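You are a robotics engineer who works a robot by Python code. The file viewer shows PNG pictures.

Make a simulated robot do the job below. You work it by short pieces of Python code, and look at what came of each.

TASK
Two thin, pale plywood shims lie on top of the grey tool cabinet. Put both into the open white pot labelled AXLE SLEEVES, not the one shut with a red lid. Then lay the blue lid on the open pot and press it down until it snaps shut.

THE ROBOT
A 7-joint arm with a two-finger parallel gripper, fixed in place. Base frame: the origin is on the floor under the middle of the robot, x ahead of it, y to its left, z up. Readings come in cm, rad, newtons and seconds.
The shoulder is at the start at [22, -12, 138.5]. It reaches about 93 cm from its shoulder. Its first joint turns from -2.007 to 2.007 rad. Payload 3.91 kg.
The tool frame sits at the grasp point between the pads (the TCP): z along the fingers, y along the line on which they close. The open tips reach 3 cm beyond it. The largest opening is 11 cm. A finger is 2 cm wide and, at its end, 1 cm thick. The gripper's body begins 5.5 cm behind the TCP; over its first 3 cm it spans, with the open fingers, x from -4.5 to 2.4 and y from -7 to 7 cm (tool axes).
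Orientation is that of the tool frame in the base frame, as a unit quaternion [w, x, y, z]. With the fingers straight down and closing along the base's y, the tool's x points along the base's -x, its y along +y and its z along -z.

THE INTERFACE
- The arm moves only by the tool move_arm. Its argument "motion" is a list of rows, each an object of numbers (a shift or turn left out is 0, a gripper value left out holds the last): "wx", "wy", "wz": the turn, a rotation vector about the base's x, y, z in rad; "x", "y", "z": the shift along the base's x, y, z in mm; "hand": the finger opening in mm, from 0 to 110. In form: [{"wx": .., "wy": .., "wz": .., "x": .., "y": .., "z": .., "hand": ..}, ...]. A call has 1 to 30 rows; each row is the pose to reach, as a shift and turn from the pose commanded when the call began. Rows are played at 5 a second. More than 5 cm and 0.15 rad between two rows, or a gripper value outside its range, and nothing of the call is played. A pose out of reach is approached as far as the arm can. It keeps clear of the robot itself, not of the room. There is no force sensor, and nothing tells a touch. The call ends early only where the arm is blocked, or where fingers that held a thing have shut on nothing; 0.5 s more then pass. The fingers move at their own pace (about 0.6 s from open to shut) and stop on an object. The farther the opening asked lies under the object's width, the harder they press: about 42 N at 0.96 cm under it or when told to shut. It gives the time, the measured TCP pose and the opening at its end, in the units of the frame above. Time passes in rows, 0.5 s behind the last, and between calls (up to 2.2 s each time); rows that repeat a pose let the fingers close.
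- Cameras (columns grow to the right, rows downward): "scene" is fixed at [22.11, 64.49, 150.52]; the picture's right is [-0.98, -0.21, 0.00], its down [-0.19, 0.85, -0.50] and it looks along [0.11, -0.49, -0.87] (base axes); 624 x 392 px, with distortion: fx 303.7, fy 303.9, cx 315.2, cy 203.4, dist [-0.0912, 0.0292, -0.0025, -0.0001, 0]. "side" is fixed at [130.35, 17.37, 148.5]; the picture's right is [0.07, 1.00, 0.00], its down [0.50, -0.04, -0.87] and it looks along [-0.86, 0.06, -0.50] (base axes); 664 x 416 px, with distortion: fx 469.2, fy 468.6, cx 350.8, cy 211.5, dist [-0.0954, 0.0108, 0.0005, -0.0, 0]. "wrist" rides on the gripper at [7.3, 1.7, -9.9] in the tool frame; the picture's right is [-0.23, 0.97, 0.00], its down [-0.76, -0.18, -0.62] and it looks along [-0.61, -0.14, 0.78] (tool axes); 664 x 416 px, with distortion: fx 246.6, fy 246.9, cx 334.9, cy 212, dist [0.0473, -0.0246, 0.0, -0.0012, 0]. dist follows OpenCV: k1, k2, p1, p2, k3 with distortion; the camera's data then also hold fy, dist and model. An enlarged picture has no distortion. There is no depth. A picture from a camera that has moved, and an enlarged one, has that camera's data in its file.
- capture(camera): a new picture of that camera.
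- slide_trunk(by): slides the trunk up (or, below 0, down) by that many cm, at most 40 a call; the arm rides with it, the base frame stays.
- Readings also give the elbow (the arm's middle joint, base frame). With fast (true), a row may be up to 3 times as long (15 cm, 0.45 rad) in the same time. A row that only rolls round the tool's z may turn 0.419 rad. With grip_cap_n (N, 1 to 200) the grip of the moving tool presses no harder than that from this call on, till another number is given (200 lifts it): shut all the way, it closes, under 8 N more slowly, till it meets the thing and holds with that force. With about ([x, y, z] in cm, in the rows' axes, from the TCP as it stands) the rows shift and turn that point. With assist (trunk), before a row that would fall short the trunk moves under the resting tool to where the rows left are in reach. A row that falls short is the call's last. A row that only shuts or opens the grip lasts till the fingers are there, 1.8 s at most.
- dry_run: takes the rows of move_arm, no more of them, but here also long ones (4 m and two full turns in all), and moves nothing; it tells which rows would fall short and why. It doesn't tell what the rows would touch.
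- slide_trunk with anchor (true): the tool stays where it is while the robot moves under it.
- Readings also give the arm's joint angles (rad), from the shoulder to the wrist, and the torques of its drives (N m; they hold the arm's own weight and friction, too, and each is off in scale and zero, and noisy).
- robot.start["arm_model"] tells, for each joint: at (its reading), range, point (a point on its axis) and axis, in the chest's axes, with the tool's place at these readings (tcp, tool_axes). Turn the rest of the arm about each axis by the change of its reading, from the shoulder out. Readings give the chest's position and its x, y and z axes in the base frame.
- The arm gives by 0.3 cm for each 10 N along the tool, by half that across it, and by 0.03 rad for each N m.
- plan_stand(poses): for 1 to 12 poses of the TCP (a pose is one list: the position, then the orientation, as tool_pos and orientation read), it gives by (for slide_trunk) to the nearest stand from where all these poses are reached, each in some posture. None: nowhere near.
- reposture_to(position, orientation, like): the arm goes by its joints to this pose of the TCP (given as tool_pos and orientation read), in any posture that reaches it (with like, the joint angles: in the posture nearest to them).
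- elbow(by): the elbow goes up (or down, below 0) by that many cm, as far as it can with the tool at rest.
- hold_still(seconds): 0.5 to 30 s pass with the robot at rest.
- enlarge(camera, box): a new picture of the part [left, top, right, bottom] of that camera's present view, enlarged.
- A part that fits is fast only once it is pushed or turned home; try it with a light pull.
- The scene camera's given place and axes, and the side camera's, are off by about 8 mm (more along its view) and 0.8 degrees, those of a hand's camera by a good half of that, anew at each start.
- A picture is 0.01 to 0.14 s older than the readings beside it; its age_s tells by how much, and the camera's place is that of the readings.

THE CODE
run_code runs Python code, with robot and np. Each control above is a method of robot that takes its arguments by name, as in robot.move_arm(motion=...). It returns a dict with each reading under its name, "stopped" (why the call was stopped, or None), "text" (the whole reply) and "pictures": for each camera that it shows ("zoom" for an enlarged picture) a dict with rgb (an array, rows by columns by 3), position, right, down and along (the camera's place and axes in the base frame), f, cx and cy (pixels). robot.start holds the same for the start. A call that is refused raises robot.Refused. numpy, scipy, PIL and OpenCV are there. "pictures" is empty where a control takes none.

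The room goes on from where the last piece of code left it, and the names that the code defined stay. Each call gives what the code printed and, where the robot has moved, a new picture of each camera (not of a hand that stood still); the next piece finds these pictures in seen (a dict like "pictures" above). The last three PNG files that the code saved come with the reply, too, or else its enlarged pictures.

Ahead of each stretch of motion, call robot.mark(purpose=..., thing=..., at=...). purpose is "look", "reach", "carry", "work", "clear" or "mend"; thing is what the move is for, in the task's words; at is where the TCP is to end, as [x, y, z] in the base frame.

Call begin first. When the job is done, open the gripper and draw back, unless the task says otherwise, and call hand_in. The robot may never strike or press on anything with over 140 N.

Request:
begin()

```text
The code runs in /workdir/runs/start0.
time_s: 0.0
tool_pos: [24.0, 50.16, 124.01]
orientation: [0.0, 0.001, 1.0, 0.0]
opening: 11.03
joint angles: [-1.372, 0.895, 0.302, 1.274, -0.276, 1.012, 1.714]
joint torques: [0.3, -24.77, 1.4, -5.77, -0.03, -0.14, 0.16]
elbow: [27.13, 19.56, 159.52]
trunk travel left (down, up): [-96.0, 3.0]
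chest position: [22.14, 0.14, 138.39]
chest axes: [[1.0, -0.0002, -0.0005], [0.0002, 1.0, -0.0004], [0.0005, 0.0004, 1.0]]
at 0 s; pictures: scene, wrist, side
```

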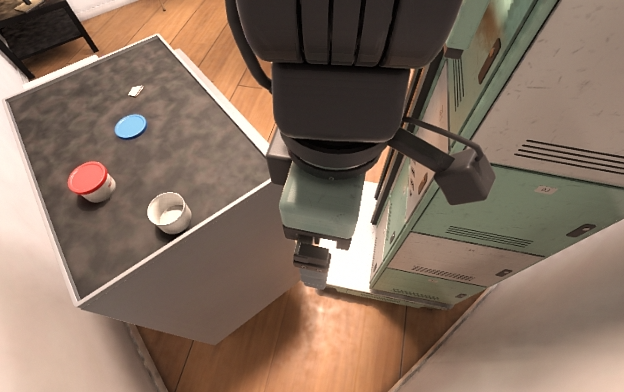

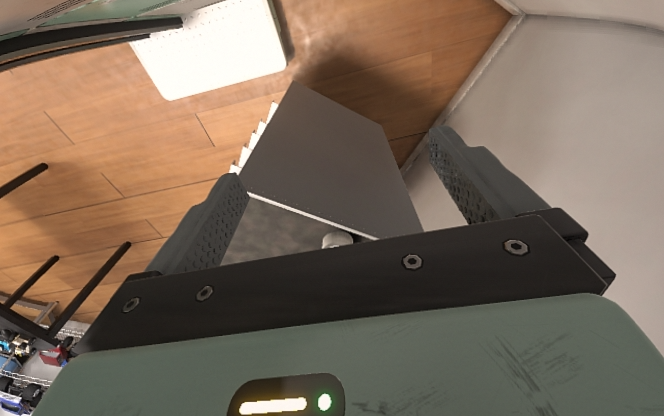

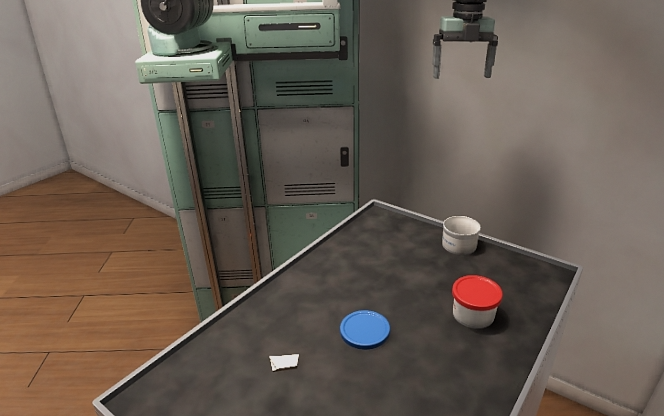

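```python
print(robot.start.keys())
print(robot.start['arm_model'])
for k,v in robot.start['pictures'].items():
    print(k,{a:b for a,b in v.items() if a!='rgb'})
from PIL import Image
Z={}
def zoom(cam,box,name):
    r=robot.enlarge(camera=cam,box=box)
    p=r['pictures']['zoom']
    Z[name]=p
    Image.fromarray(p['rgb']).save(name+'.png')
    print(name,p['rgb'].shape,{a:b for a,b in p.items() if a!='rgb'})
    return p
zoom('side',[255,340,315,380],'s_shim')
zoom('scene',[112,75,160,107],'c_shim')
zoom('side',[420,200,520,340],'s_pots')
```

```text
dict_keys(['stopped', 'text', 'time_s', 'tool_pos', 'orientation', 'opening', 'joint angles', 'joint torques', 'elbow', 'trunk travel left (down, up)', 'chest position', 'chest axes', 'pictures', 'arm_model'])
{'at': [-1.37253, 0.89535, 0.30124, 1.27444, -0.27646, 1.01177, 1.71304], 'range': [[-1.95477, 1.95477], [-0.31416, 2.70526], [-2.56563, 2.56563], [0.03491, 2.56563], [-2.86234, 2.86234], [-2.00713, 2.00713], [-3.00197, 3.00197]], 'point': [[-0.06, -12.06, -9.97], [-0.07, -12.06, 0.03], [1.69, -3.3, 7.19], [5.13, 19.58, 21.07], [4.58, 30.73, 18.43], [1.8, 50.05, 6.24], [1.8, 50.05, -0.76]], 'axis': [[0.0005, 0.0004, -1.0], [-0.9804, 0.197, -0.0004], [0.1535, 0.7649, 0.6256], [-0.9729, 0.0062, 0.2311], [-0.1206, 0.8394, -0.5299], [-0.9898, -0.1424, -0.0003], [0.0003, 0.0006, -1.0]], 'slides': [False, False, False, False, False, False, False], 'tcp': [1.81, 50.06, -14.26], 'tool_axes': [[-1.0, -0.0006, -0.0003], [-0.0006, 1.0, 0.0006], [0.0003, 0.0006, -1.0]]}
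scene {'position': array([ 22.11,  64.49, 150.52]), 'right': array([-0.9767, -0.2144,  0.    ]), 'down': array([-0.1859,  0.847 , -0.498 ]), 'along': array([ 0.1068, -0.4865, -0.8672]), 'f': 303.7, 'cx': 315.2, 'cy': 203.4, 'fy': 303.9, 'dist': array([-0.0912,  0.0292, -0.0025, -0.0001,  0.    ]), 'model': 'radial', 'age_s': 0.052}
wrist {'position': array([ 16.63,  51.91, 134.02]), 'right': array([2.261e-01, 9.741e-01, 4.000e-04]), 'down': array([ 0.7621, -0.1772,  0.6227]), 'along': array([ 0.6067, -0.1406, -0.7825]), 'f': 246.6, 'cx': 334.9, 'cy': 212.0, 'fy': 246.9, 'dist': array([ 0.0473, -0.0246,  0.    , -0.0012,  0.    ]), 'model': 'radial', 'age_s': 0.05}
side {'position': array([130.35,  17.37, 148.5 ]), 'right': array([0.0733, 0.9973, 0.    ]), 'down': array([ 0.4984, -0.0366, -0.8661]), 'along': array([-0.8638,  0.0635, -0.4998]), 'f': 469.2, 'cx': 350.8, 'cy': 211.5, 'fy': 468.6, 'dist': array([-0.0954,  0.0108,  0.0005, -0.    ,  0.    ]), 'model': 'radial', 'age_s': 0.028}
s_shim (415, 664, 3) {'position': array([130.35,  17.37, 148.5 ]), 'right': array([0.0733, 0.9973, 0.    ]), 'down': array([ 0.4984, -0.0366, -0.8661]), 'along': array([-0.8638,  0.0635, -0.4998]), 'f': 4658.0, 'cx': 994.5, 'cy': -1287.1, 'age_s': 0.028}
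c_shim (388, 624, 3) {'position': array([ 22.11,  64.49, 150.52]), 'right': array([-0.9767, -0.2144,  0.    ]), 'down': array([-0.1859,  0.847 , -0.498 ]), 'along': array([ 0.1068, -0.4865, -0.8672]), 'f': 3358.1, 'cx': 2373.4, 'cy': 1481.7, 'age_s': 0.052}
s_pots (415, 664, 3) {'position': array([130.35,  17.37, 148.5 ]), 'right': array([0.0733, 0.9973, 0.    ]), 'down': array([ 0.4984, -0.0366, -0.8661]), 'along': array([-0.8638,  0.0635, -0.4998]), 'f': 1363.0, 'cx': -19.4, 'cy': 33.8, 'age_s': 0.028}
at 0 s; pictures: s_shim.png, c_shim.png, s_pots.png
```

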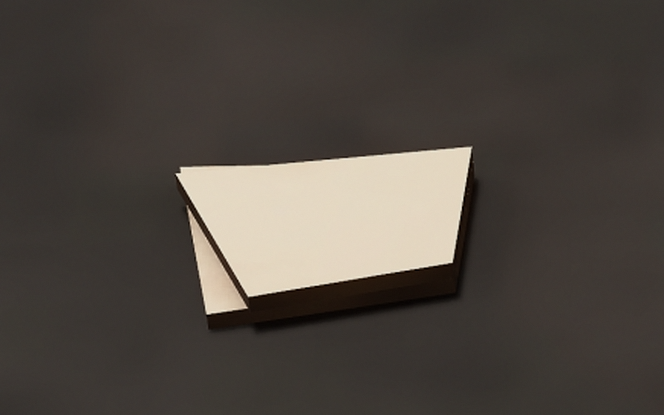

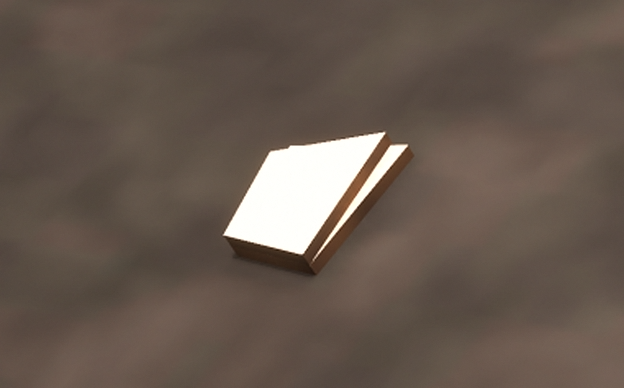

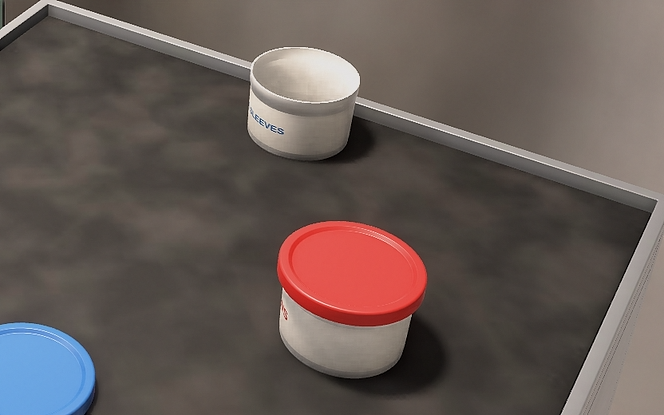

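```python
zoom('side',[325,300,405,356],'s_lid')
zoom('scene',[100,105,164,145],'c_lid')
zoom('scene',[130,185,210,240],'c_pot')
```

```text
s_lid (415, 664, 3) {'position': array([130.35,  17.37, 148.5 ]), 'right': array([0.0733, 0.9973, 0.    ]), 'down': array([ 0.4984, -0.0366, -0.8661]), 'along': array([-0.8638,  0.0635, -0.4998]), 'f': 3401.9, 'cx': 227.7, 'cy': -644.9, 'age_s': 0.028}
c_lid (388, 624, 3) {'position': array([ 22.11,  64.49, 150.52]), 'right': array([-0.9767, -0.2144,  0.    ]), 'down': array([-0.1859,  0.847 , -0.498 ]), 'along': array([ 0.1068, -0.4865, -0.8672]), 'f': 2680.6, 'cx': 1990.4, 'cy': 909.2, 'age_s': 0.052}
c_pot (388, 624, 3) {'position': array([ 22.11,  64.49, 150.52]), 'right': array([-0.9767, -0.2144,  0.    ]), 'down': array([-0.1859,  0.847 , -0.498 ]), 'along': array([ 0.1068, -0.4865, -0.8672]), 'f': 2075.8, 'cx': 1330.0, 'cy': 127.6, 'age_s': 0.052}
at 0 s; pictures: s_lid.png, c_lid.png, c_pot.png
```

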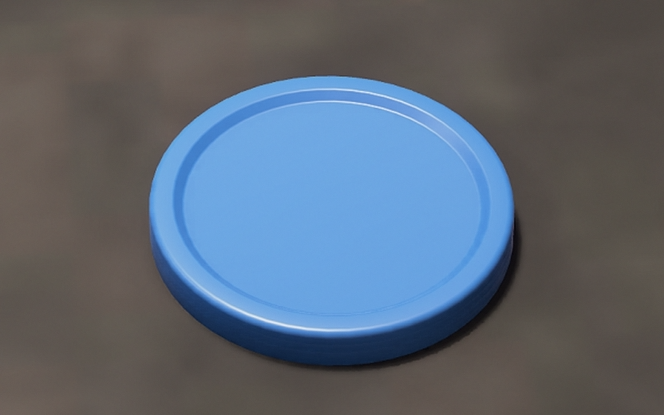

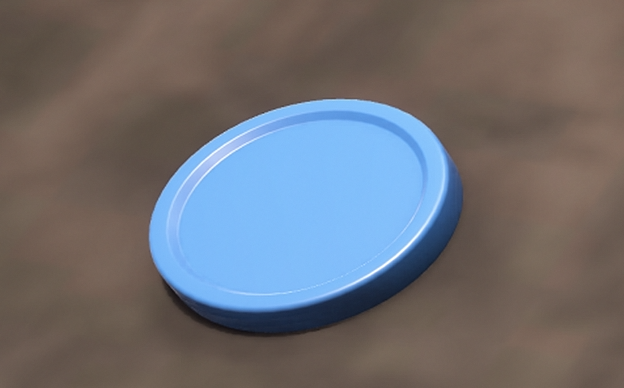

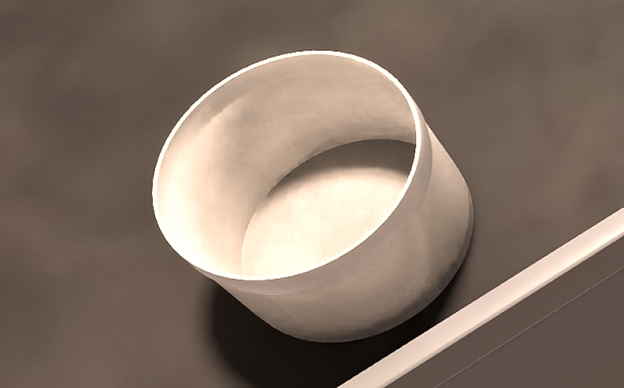

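```python
zoom('side',[425,210,500,260],'s_pot')
zoom('side',[415,20,515,85],'s_grip')
zoom('scene',[55,155,130,210],'c_red')
```

```text
s_pot (415, 664, 3) {'position': array([130.35,  17.37, 148.5 ]), 'right': array([0.0733, 0.9973, 0.    ]), 'down': array([ 0.4984, -0.0366, -0.8661]), 'along': array([-0.8638,  0.0635, -0.4998]), 'f': 3846.4, 'cx': -591.2, 'cy': 12.7, 'age_s': 0.028}
s_grip (415, 664, 3) {'position': array([130.35,  17.37, 148.5 ]), 'right': array([0.0733, 0.9973, 0.    ]), 'down': array([ 0.4984, -0.0366, -0.8661]), 'along': array([-0.8638,  0.0635, -0.4998]), 'f': 2799.7, 'cx': -365.7, 'cy': 1178.0, 'age_s': 0.028}
c_red (388, 624, 3) {'position': array([ 22.11,  64.49, 150.52]), 'right': array([-0.9767, -0.2144,  0.    ]), 'down': array([-0.1859,  0.847 , -0.498 ]), 'along': array([ 0.1068, -0.4865, -0.8672]), 'f': 2028.2, 'cx': 1870.0, 'cy': 337.2, 'age_s': 0.052}
at 0 s; pictures: s_pot.png, s_grip.png, c_red.png
```

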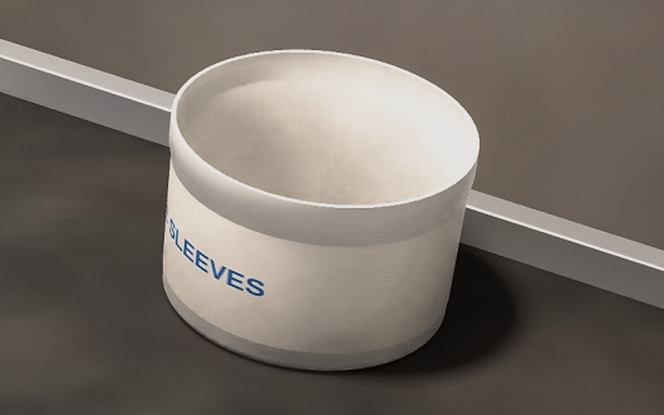

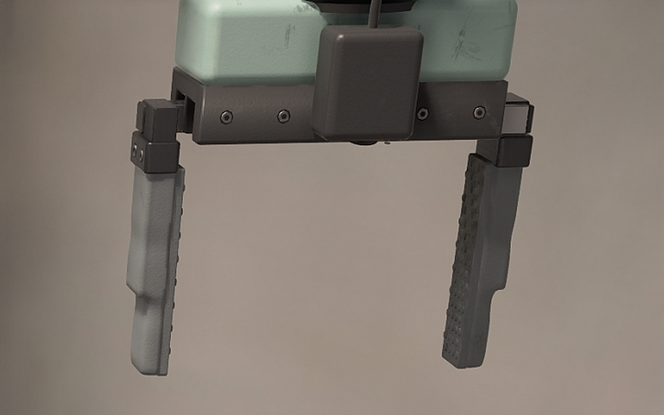

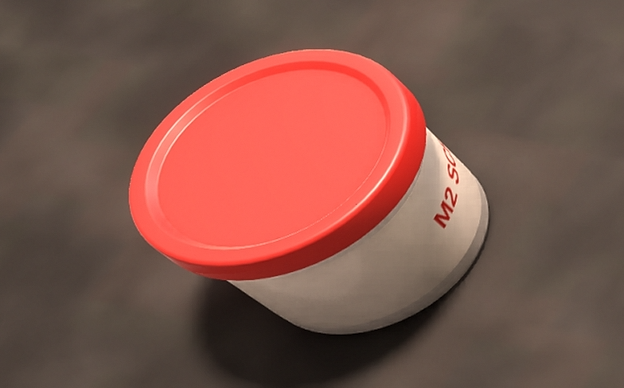

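```python
import cv2
from scipy.spatial.transform import Rotation as R
from scipy.optimize import least_squares
np.set_printoptions(precision=3,suppress=True)
def ray(p,uv):
    u,v=uv
    if 'dist' in p:
        K=np.array([[p['f'],0,p['cx']],[0,p.get('fy',p['f']),p['cy']],[0,0,1]])
        x,y=cv2.undistortPointsIter(np.array([[[u,v]]],float),K,np.array(p['dist'],float),None,None,(3,100,1e-9))[0,0]
    else:
        x,y=(u-p['cx'])/p['f'],(v-p['cy'])/p['f']
    d=np.array(p['right'])*x+np.array(p['down'])*y+np.array(p['along'])
    return np.array(p['position'],float),d/np.linalg.norm(d)
def proj(p,X):
    X=np.atleast_2d(X)-p['position']
    c=np.stack([X@p['right'],X@p['down'],X@p['along']],1)
    if 'dist' in p:
        K=np.array([[p['f'],0,p['cx']],[0,p.get('fy',p['f']),p['cy']],[0,0,1]])
        return cv2.projectPoints(c,np.zeros(3),np.zeros(3),K,np.array(p['dist'],float))[0][:,0]
    return np.stack([p['f']*c[:,0]/c[:,2]+p['cx'],p['f']*c[:,1]/c[:,2]+p['cy']],1)
def tri(*obs):
    A=np.zeros((3,3));b=np.zeros(3);rs=[]
    for p,uv in obs:
        o,d=ray(p,uv);M=np.eye(3)-np.outer(d,d);A+=M;b+=M@o;rs.append((o,M))
    X=np.linalg.solve(A,b)
    return X,[round(float(np.linalg.norm(M@(X-o))),2) for o,M in rs]
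def onz(p,uv,z):
    o,d=ray(p,uv);return o+d*(z-o[2])/d[2]
S=robot.start['pictures']['side'];C=robot.start['pictures']['scene']
# top shim corners
sc=[(176,174),(471,147),(453,263),(248,296)]
cc=[(385,132),(303,254),(224,235),(270,151)]
for a,b in zip(sc,cc): print('shim',tri((Z['s_shim'],a),(Z['c_shim'],b)))
print('low',tri((Z['s_shim'],(180,167)),(Z['c_shim'],(408,144))))
print('lid',tri((Z['s_lid'],(332,203)),(Z['c_lid'],(298,205))))
print('pot',tri((Z['s_pot'],(326,128)),(Z['c_pot'],(287,165))))
for a,b in [((374,200),(272,180)),((581,266),(78,305)),((94,403),(158,35))]:
    print('cab',tri((S,a),(C,b)))
print(proj(Z['s_grip'],[[24+dx,50.16+dy,121] for dx in(-1,1) for dy in (-6.5,-5.5,5.5,6.5)]))
```

```text
shim (array([82.533,  9.045, 97.448]), [0.19, 0.19])
shim (array([82.322, 13.23 , 97.408]), [0.17, 0.17])
shim (array([84.433, 13.036, 97.415]), [0.17, 0.17])
shim (array([84.837, 10.226, 97.46 ]), [0.17, 0.17])
low (array([82.118,  9.031, 97.154]), [0.21, 0.21])
lid (array([77.724, 23.321, 97.5  ]), [0.12, 0.12])
pot (array([ 55.566,  44.207, 101.264]), [0.16, 0.16])
cab (array([38.546, 30.163, 97.576]), [0.93, 0.93])
cab (array([65.416, 64.421, 97.491]), [0.34, 0.34])
cab (array([ 89.679, -13.518,  97.629]), [0.24, 0.24])
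[[109.368 384.564]
 [134.893 384.083]
 [413.704 378.825]
 [438.874 378.351]
 [120.938 397.908]
 [146.87  397.411]
 [430.097 391.982]
 [455.662 391.492]]
at 0 s; pictures: none, as the robot has not moved
```

```python
def crop(p,box,s,name,gamma=1.0,pts=None):
    im=p['rgb'][box[1]:box[3],box[0]:box[2]].astype(float)/255
    im=(np.clip(im**gamma,0,1)*255).astype(np.uint8)
    im=cv2.resize(im,None,fx=s,fy=s,interpolation=cv2.INTER_CUBIC)
    if pts is not None:
        for u,v in pts:
            cv2.circle(im,(int(round((u-box[0]+.5)*s-.5)),int(round((v-box[1]+.5)*s-.5))),2,(0,255,0),-1)
    Image.fromarray(im).save(name+'.png')
crop(Z['s_shim'],(160,130,500,350),3,'a',0.5)
crop(Z['c_shim'],(200,110,440,300),4,'b',0.8)
crop(Z['s_grip'],(100,270,540,400),2.5,'c',0.8)
```

```text
at 0 s; pictures: a.png, b.png, c.png
```

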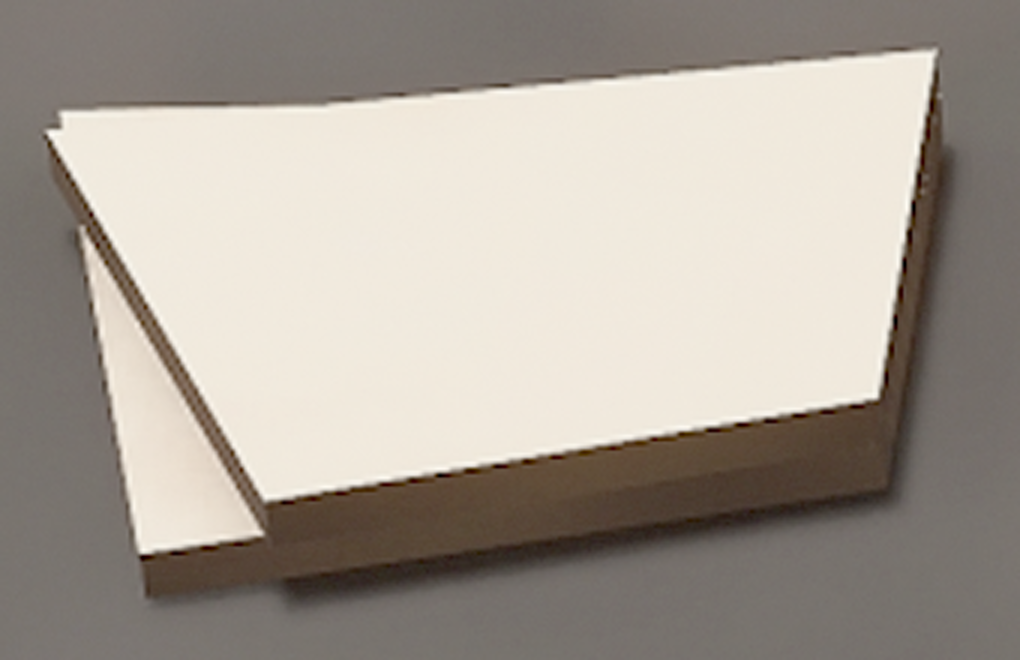

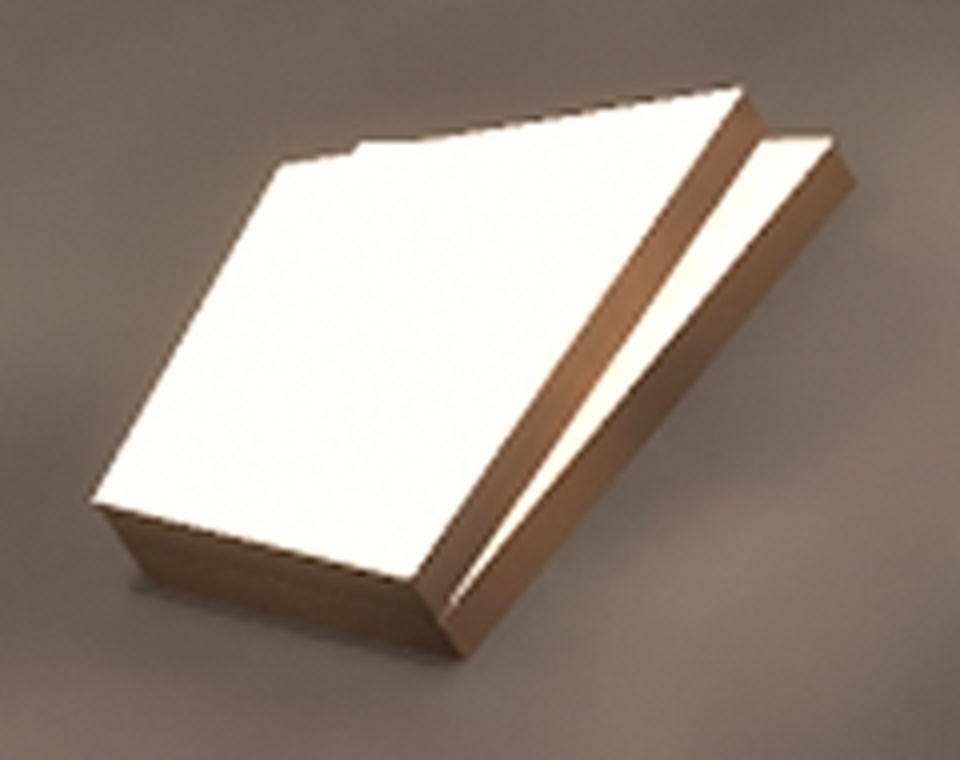

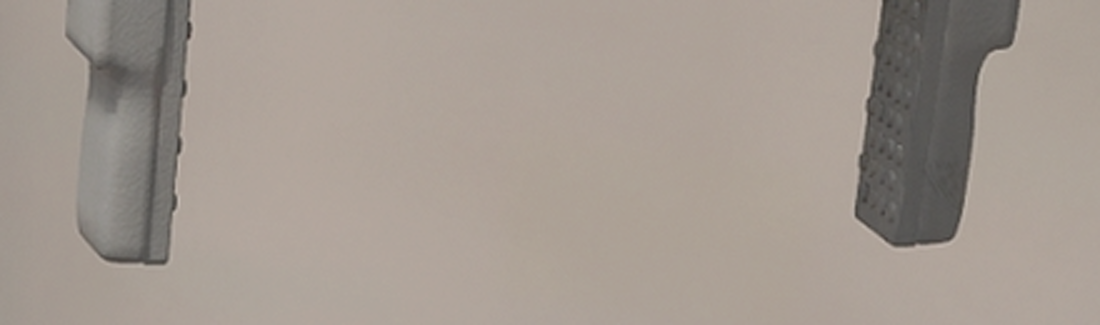

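```python
def un(box,s,uv): return ((uv[0]+.5)/s-.5+box[0],(uv[1]+.5)/s-.5+box[1])
sa=lambda uv:un((160,130),3,uv); cb=lambda uv:un((200,110),4,uv)
sh_s=dict(A=sa((45,131)),B=sa((938,47)),C=sa((879,398)),D=sa((264,502)),a=sa((60,111)),d=sa((139,555)),C0=sa((888,484)),d0=sa((146,598)))
sh_c=dict(A=cb((744,86)),B=cb((412,580)),C=cb((91,501)),D=cb((279,165)),a=cb((834,137)),d=cb((360,143)),C0=cb((152,582)),B0=cb((464,659)),a0=cb((858,178)))
for k in sh_s:
    if k in sh_c: print(k,tri((Z['s_shim'],sh_s[k]),(Z['c_shim'],sh_c[k])))
def quat(yaw):
    r=R.from_euler('z',yaw)*R.from_quat([0,1,0,0])
    q=r.as_quat();return [q[3],q[0],q[1],q[2]]
for yaw in (-90,90):
    print(yaw,robot.plan_stand(poses=[[83.5,11.5,99.8]+quat(np.radians(yaw)),[83.5,11.5,112]+quat(np.radians(yaw)),[55.5,44,101]+quat(np.radians(yaw)),[77.7,23.3,100]+quat(np.radians(yaw))])['text'])
    print(robot.dry_run(motion=[dict(x=595,y=-386,z=-120,wz=np.radians(yaw)),dict(x=595,y=-386,z=-243,wz=np.radians(yaw))])['text'])
zoom('wrist',[130,150,300,290],'w_f1');zoom('wrist',[400,110,590,240],'w_f2');zoom('scene',[270,220,360,300],'c_f')
```

```text
A (array([82.525,  9.025, 97.456]), [0.19, 0.19])
B (array([82.307, 13.255, 97.42 ]), [0.17, 0.17])
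C (array([84.449, 13.044, 97.436]), [0.15, 0.15])
D (array([84.855, 10.223, 97.459]), [0.17, 0.17])
a (array([82.115,  9.027, 97.156]), [0.21, 0.21])
d (array([84.849,  9.627, 97.152]), [0.17, 0.17])
C0 (array([84.428, 13.04 , 96.848]), [0.17, 0.17])
-90 by: -10.0
every row is in reach
90 by: -10.0
every row is in reach
w_f1 (415, 664, 3) {'position': array([ 16.63,  51.91, 134.02]), 'right': array([0.226, 0.974, 0.   ]), 'down': array([ 0.762, -0.177,  0.623]), 'along': array([ 0.607, -0.141, -0.782]), 'f': 735.7, 'cx': 682.3, 'cy': 183.9, 'age_s': 0.05}
w_f2 (415, 664, 3) {'position': array([ 16.63,  51.91, 134.02]), 'right': array([0.226, 0.974, 0.   ]), 'down': array([ 0.762, -0.177,  0.623]), 'along': array([ 0.607, -0.141, -0.782]), 'f': 794.2, 'cx': -175.8, 'cy': 325.0, 'age_s': 0.05}
c_f (388, 624, 3) {'position': array([ 22.11,  64.49, 150.52]), 'right': array([-0.977, -0.214,  0.   ]), 'down': array([-0.186,  0.847, -0.498]), 'along': array([ 0.107, -0.486, -0.867]), 'f': 1451.3, 'cx': 312.9, 'cy': -79.5, 'age_s': 0.052}
at 0 s; pictures: scene, wrist, side, w_f1.png, w_f2.png, c_f.png
```

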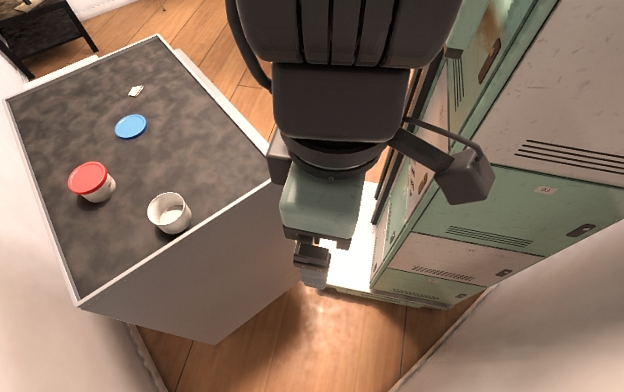

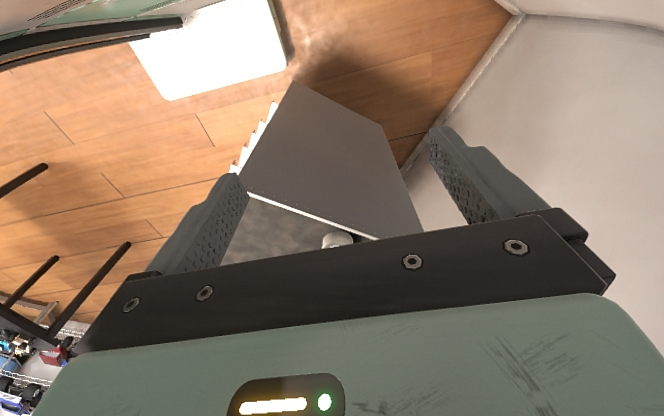

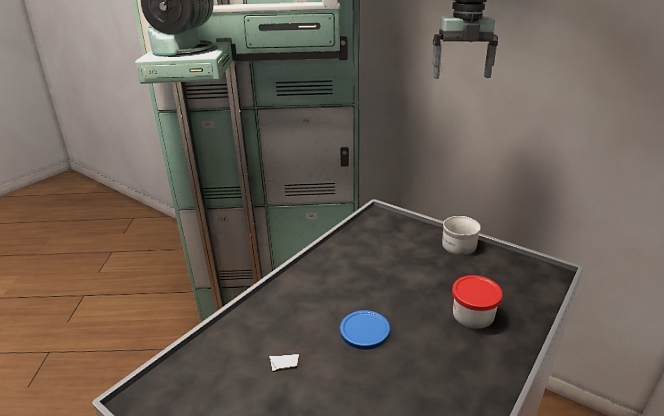

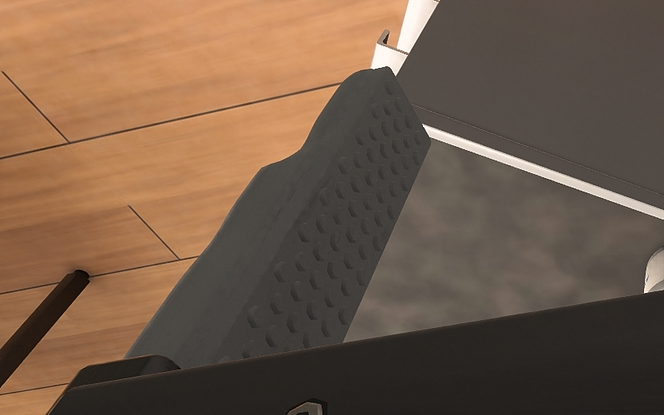

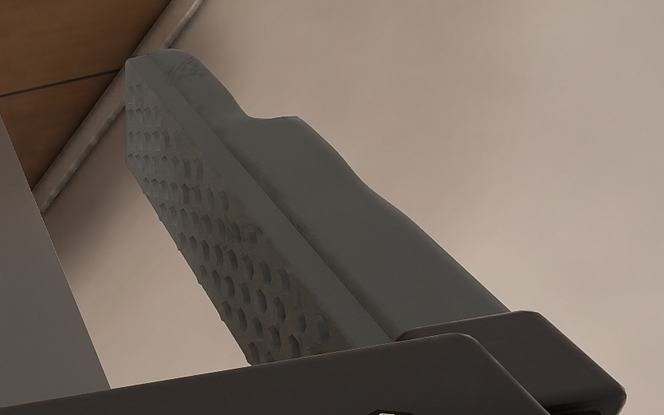

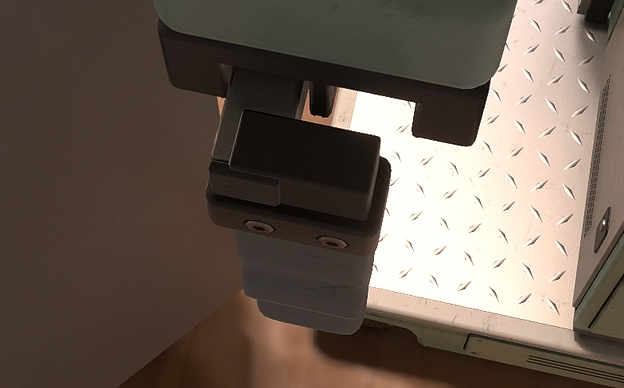

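```python
def Rq(q): return R.from_quat([q[1],q[2],q[3],q[0]])
st=robot.start
def tool2base(st,P): return Rq(st['orientation']).apply(P)+np.array(st['tool_pos'])
for n,y in (('w_f1',-5.515),('w_f2',5.515)):
    print(n,proj(Z[n],tool2base(st,[[1,y,3],[-1,y,3]])))
print(proj(Z['c_f'],tool2base(st,[[1,6.5,3],[-1,6.5,3]])))
crop(Z['w_f1'],(320,40,480,180),5,'a',0.6)
crop(Z['w_f2'],(90,30,250,190),5,'b',0.6)
# rim of pot by bright ridge / hand points
pot_s=[(172,112),(200,72),(250,53),(300,50),(360,56),(420,78),(465,112),(479,145),(460,182),(410,202),(350,207),(280,197),(220,172),(185,143)]
pot_c=[(153,198),(165,146),(200,99),(250,65),(310,51),(370,62),(410,97),(420,140),(405,192),(370,236),(320,266),(255,280),(195,266),(162,235)]
def fitcirc(obs,x0):
    def res(x):
        r=[]
        for p,pts in obs:
            for uv in pts:
                P=onz(p,uv,x[2]);r.append(np.hypot(P[0]-x[0],P[1]-x[1])-x[3])
        return r
    s=least_squares(res,x0);return s.x,np.std(s.fun)
print(fitcirc([(Z['s_pot'],pot_s),(Z['c_pot'],pot_c)],[55,44,101,4]))
print(robot.dry_run(motion=[dict(x=595,y=-390,z=-150,wz=-1.5),dict(x=600,y=-390,z=-260,wz=-1.5),dict(x=600,y=-390,z=-160,wz=-1.5),dict(x=315,y=-65,z=-160,wz=-0.8),dict(x=315,y=-65,z=-250,wz=-0.8)])['text'])
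```

```text
w_f1 [[406.656  87.75 ]
 [447.486 163.861]]
w_f2 [[124.151  95.595]
 [123.602 196.678]]
[[352.084 309.099]
 [256.425 287.953]]
(array([ 55.573,  44.153, 101.32 ,   3.513]), np.float64(0.12684535560128907))
every row is in reach
at 0 s; pictures: scene, wrist, side, a.png, b.png
```

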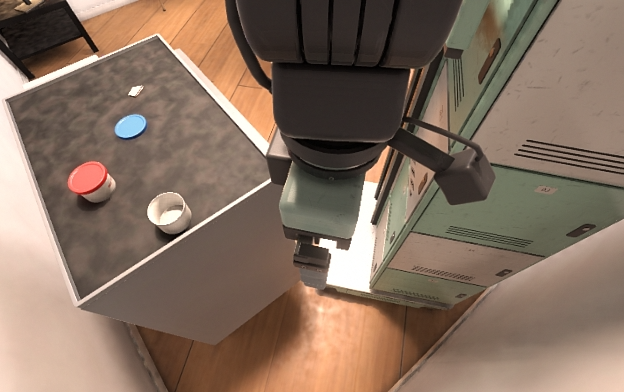

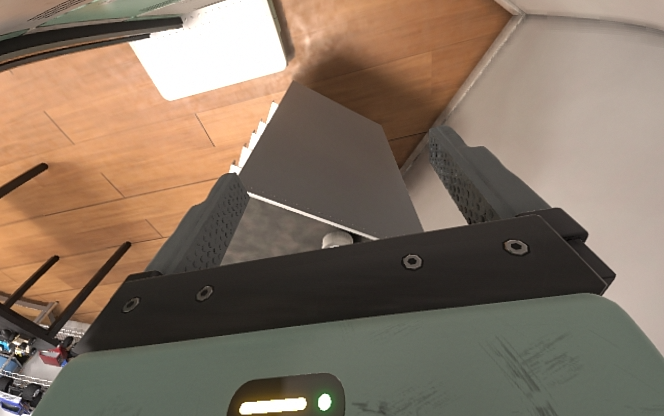

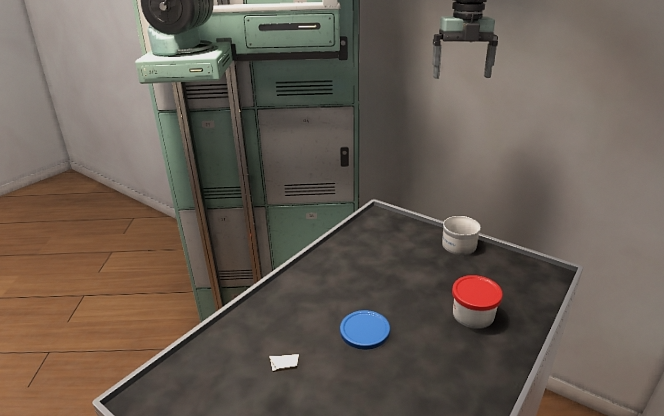

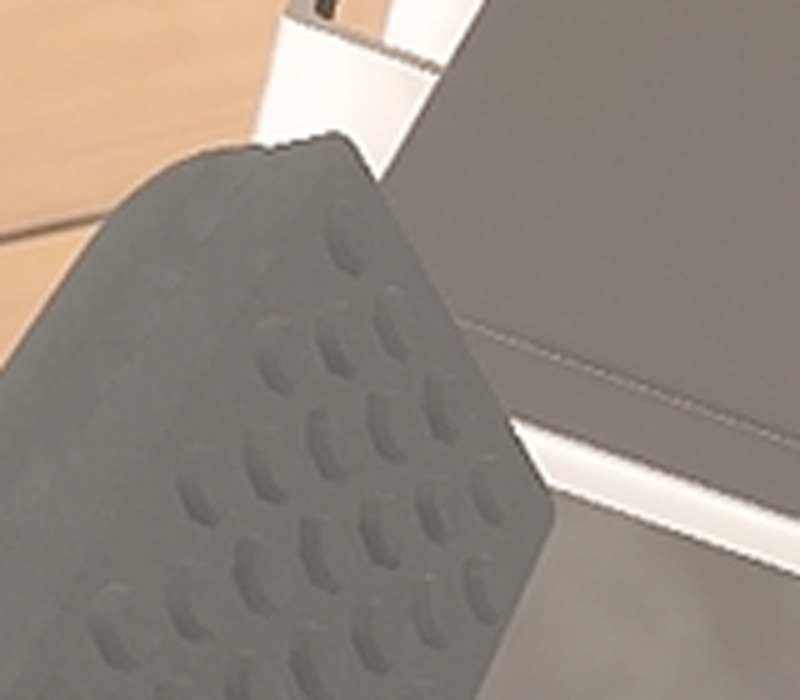

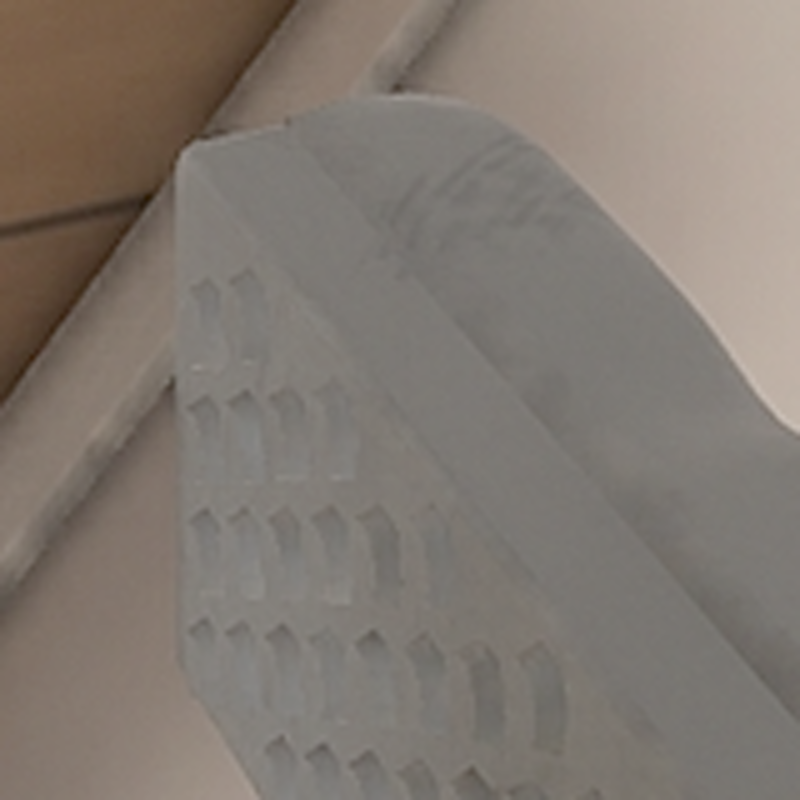

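```python
from scipy.ndimage import gaussian_filter1d
cmd=dict(p=np.array(st['tool_pos'],float),r=Rq(st['orientation']),h=110.)
def Ryaw(deg): return R.from_euler('z',np.radians(deg))*R.from_quat([0,1,0,0])
LOG=[st]
def plan(way,rot=None,hand=None,v=4.0,n=None,rnd=1.5,rspan=(0,1),hspan=(0,1)):
    P=np.array([cmd['p']]+[list(w) for w in way],float)
    s=np.r_[0,np.cumsum(np.linalg.norm(np.diff(P,axis=0),axis=1))];L=max(s[-1],1e-6)
    ss=np.linspace(0,L,801);Q=np.stack([np.interp(ss,s,P[:,i]) for i in range(3)],1)
    if len(way)>1 and rnd>0:
        E=np.vstack([2*Q[0]-Q[:0:-1],Q,2*Q[-1]-Q[-2::-1]]);Q=gaussian_filter1d(E,rnd/(L/800),axis=0)[800:1601]
    r1=cmd['r'] if rot is None else rot
    w=(r1*cmd['r'].inv()).as_rotvec();h1=cmd['h'] if hand is None else hand
    N=n or 2
    while True:
        t=np.linspace(0,1,N+1);tt=np.linspace(0,1,401);vel=np.sin(np.clip(np.minimum(tt,1-tt)/0.3,0,1)*np.pi/2)
        u=np.interp(t,tt,np.cumsum(vel)/vel.sum())
        X=np.stack([np.interp(u*L,ss,Q[:,i]) for i in range(3)],1)
        a=np.clip((u-rspan[0])/(rspan[1]-rspan[0]),0,1);b=np.clip((u-hspan[0])/(hspan[1]-hspan[0]),0,1)
        if np.linalg.norm(np.diff(X,axis=0),axis=1).max()<=v and np.diff(a).max()*np.linalg.norm(w)<=0.14: break
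        N+=1
    rows=[]
    for i in range(1,N+1):
        d=(X[i]-cmd['p'])*10;ww=w*a[i]
        row=dict(x=float(d[0]),y=float(d[1]),z=float(d[2]),wx=float(ww[0]),wy=float(ww[1]),wz=float(ww[2]))
        if hand is not None: row['hand']=float(cmd['h']+(h1-cmd['h'])*b[i])
        rows.append(row)
    return rows,dict(p=P[-1].copy(),r=r1,h=h1)
def show(r):
    LOG.append(r)
    print(len(LOG)-1,'t',r['time_s'],'stopped',r['stopped'],'cmd',cmd['p'],'pos',r['tool_pos'],'q',r['orientation'],'open',r['opening'],'\n  q',r['joint angles'],'\n  tau',r['joint torques'],'chest',r['chest position'])
def go(way,cap=None,**k):
    rows,new=plan(way,**k)
    assert len(rows)<=30,len(rows)
    r=robot.move_arm(motion=rows,**({} if cap is None else dict(grip_cap_n=cap)))
    cmd.update(new);show(r);return r
robot.mark(purpose='reach',thing='plywood shims',at=[83.4,11.2,99.6])
r1=go([[82,12,111],[83.4,11.1,107]],rot=Ryaw(-86),hand=45,v=4.7,rspan=(0,0.95),hspan=(0.1,0.8))
```

```text
1 t 5.5 stopped None cmd [ 83.4  11.1 107. ] pos [83.24, 10.97, 107.36] q [0.0, 0.68, 0.733, 0.003] open 4.41 
  q [-0.375, 1.237, -0.033, 1.056, 0.044, 0.845, 1.833] 
  tau [-0.32, -27.04, -0.95, -5.22, -0.04, -0.27, 0.17] chest [22.22, -0.05, 138.37]
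at 5 s; pictures: scene, wrist, side
```

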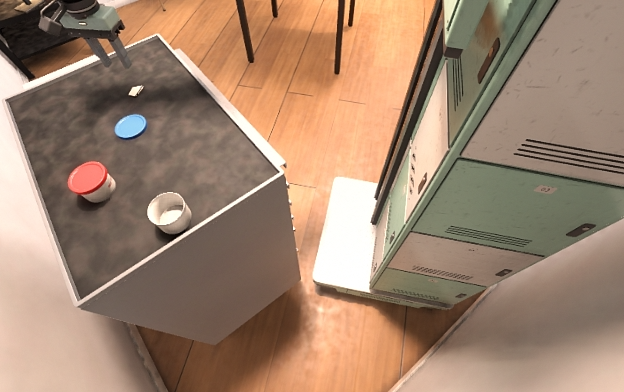

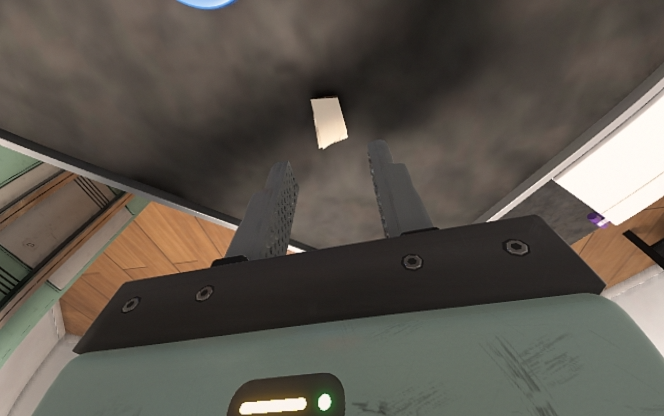

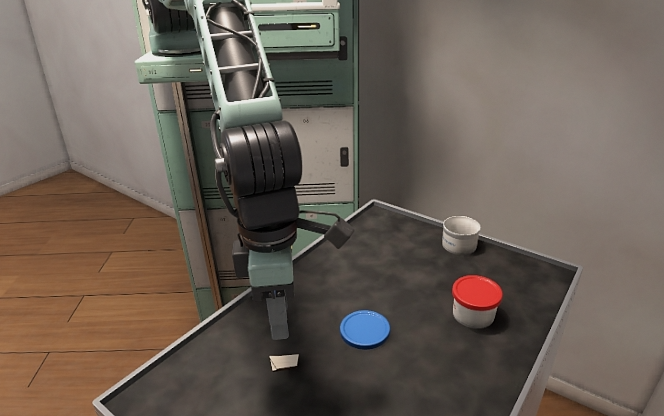

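```python
ZP={k:0 for k in Z}; ZC={k:{'s':'side','c':'scene','w':'wrist'}[k[0]] for k in Z}
def zoom(cam,box,name):
    r=robot.enlarge(camera=cam,box=box)
    p=r['pictures']['zoom'];Z[name]=p;ZP[name]=len(LOG)-1;ZC[name]=cam
    Image.fromarray(p['rgb']).save(name+'.png')
    print(name,p['position'],p['f'],r.get('tool_pos'),r.get('orientation'),r.get('opening'),r.get('time_s'))
    return r
r=zoom('wrist',[255,85,410,190],'w1');zoom('side',[235,315,330,378],'s1');zoom('scene',[85,45,170,102],'c1')
print(r['text'])
print(r1['pictures'].keys(), seen['wrist']['position'])
```

```text
w1 [ 84.45  18.51 117.16] 986.9 None None None None
s1 [130.35  17.37 148.5 ] 2968.4 None None None None
c1 [ 22.11  64.49 150.52] 1863.0 None None None None
4.00 times; it has an f, cx and cy of its own
dict_keys([]) [ 84.45  18.51 117.16]
at 5 s; pictures: w1.png, s1.png, c1.png
```

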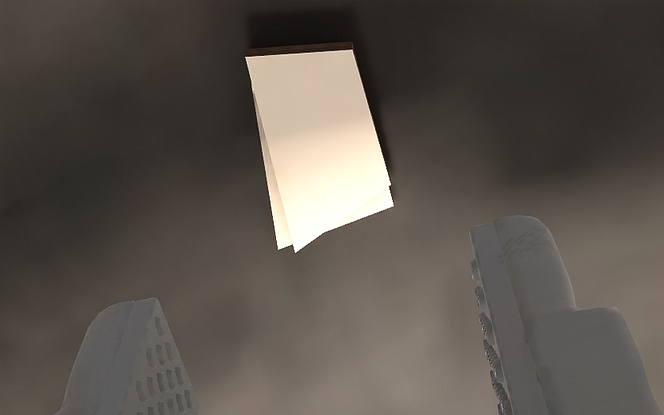

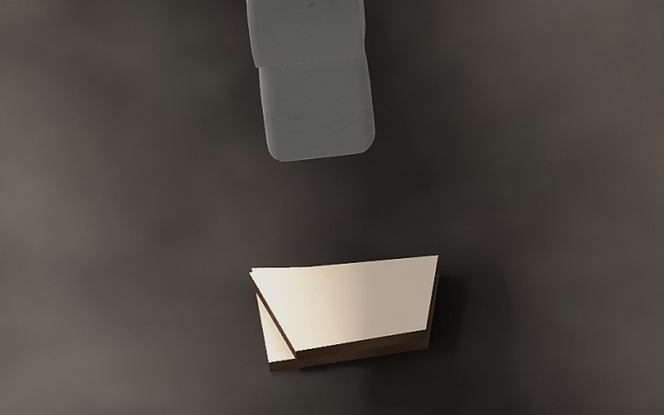

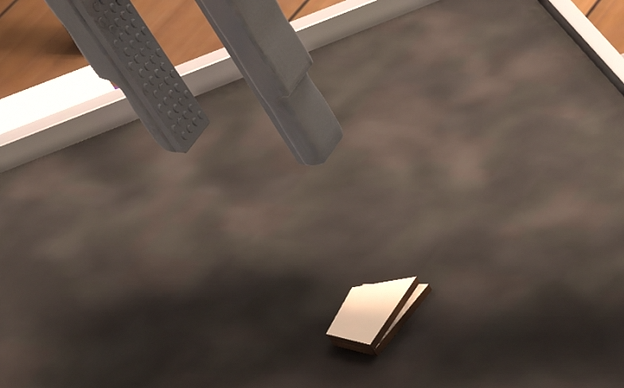

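```python
def camR(p):
    M=np.stack([p['right'],p['down'],p['along']],1);u,_,vt=np.linalg.svd(M);return u@vt
W0=robot.start['pictures']['wrist']
Rt0=Rq(st['orientation']).as_matrix()
Rct=Rt0.T@camR(W0);pct=Rt0.T@(W0['position']-np.array(st['tool_pos']))
print(Rct.T,pct)
def toolfrom(p):
    Rt=camR(p)@Rct.T;return p['position']-Rt@pct,Rt
print(toolfrom(Z['w1']))
print(robot.capture(camera='wrist').keys())
crop(Z['w1'],(220,30,420,270),4,'a',0.8)
crop(Z['c1'],(130,80,370,180),5,'b',0.7)
crop(Z['w1'],(100,200,560,415),2.5,'c',0.7)
```

```text
[[-0.224  0.975 -0.   ]
 [-0.762 -0.176 -0.623]
 [-0.607 -0.139  0.782]] [  7.373   1.735 -10.01 ]
(array([ 83.267,  11.079, 107.112]), array([[-0.07 ,  0.998,  0.003],
       [ 0.998,  0.07 ,  0.005],
       [ 0.004,  0.003, -1.   ]]))
dict_keys(['stopped', 'text', 'taken', 'pictures'])
at 5 s; pictures: a.png, b.png, c.png
```

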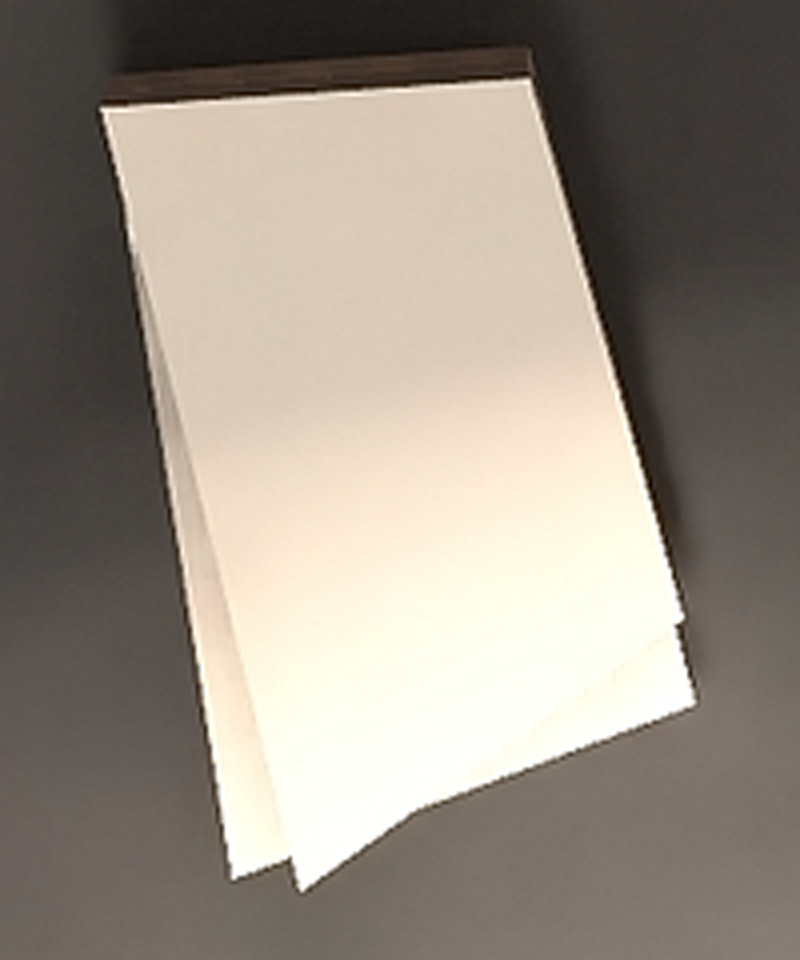

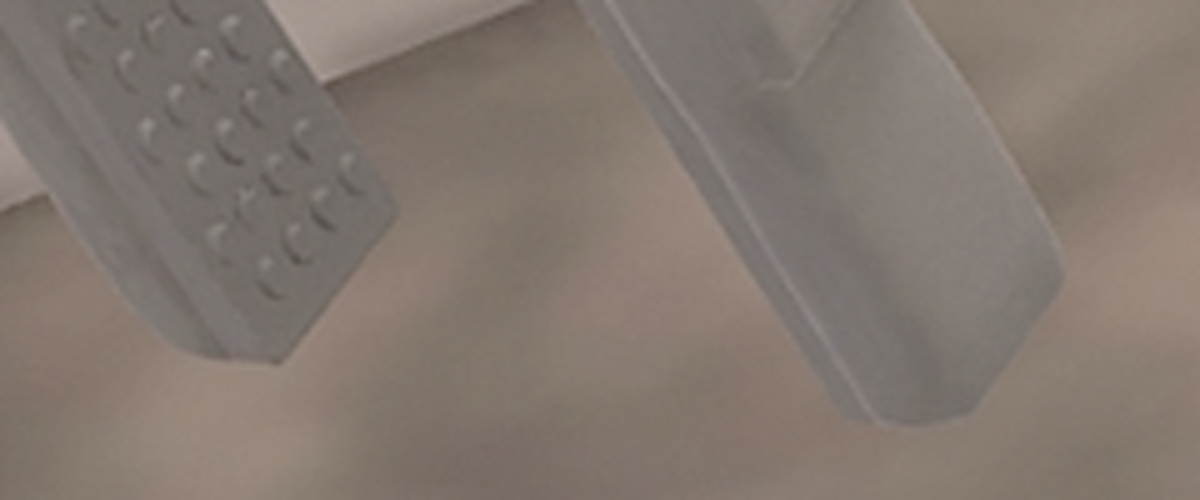

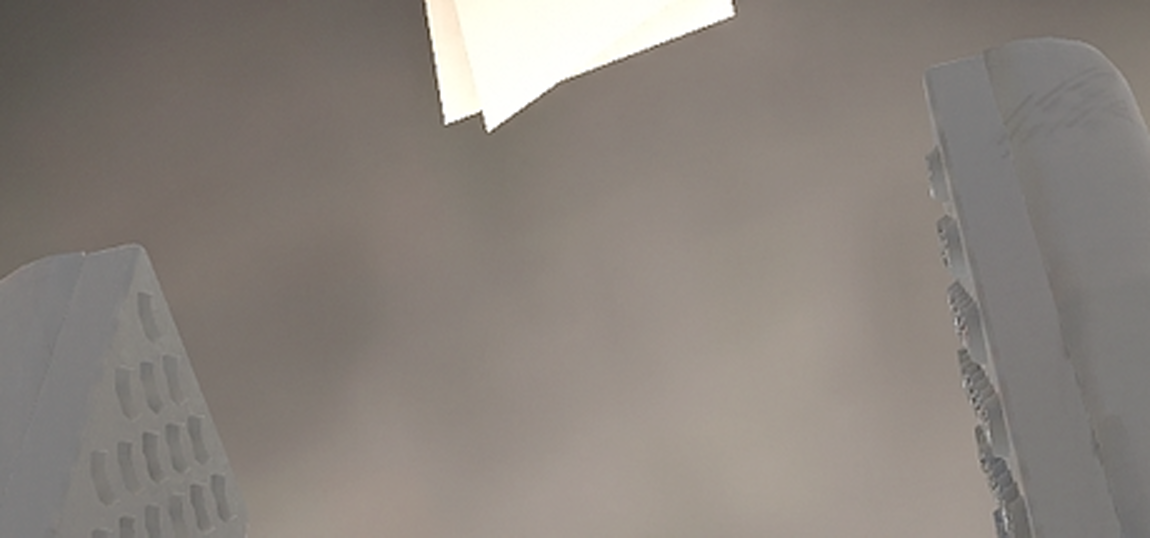

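```python
def zq(cam,c,hw,name):
    r=robot.enlarge(camera=cam,box=[max(0,c[0]-hw),max(0,c[1]-hw*.62),c[0]+hw,min(c[1]+hw*.62,391 if cam=='scene' else 415)])
    p=r['pictures']['zoom'];Z[name]=p;ZP[name]=len(LOG)-1;ZC[name]=cam;return p
for i,(a,b) in enumerate([((374,200),(284,171)),((581,266),(78,305)),((94,403),(158,35))]):
    p=zq('side',a,20,f'sk{i}');q=zq('scene',b,20,f'ck{i}')
    im=np.zeros((415,664+624,3),np.uint8);im[:,:664]=p['rgb'];im[:388,664:]=q['rgb']
    Image.fromarray(im).save(f'k{i}.png')
```

```text
at 5 s; pictures: k0.png, k1.png, k2.png
```

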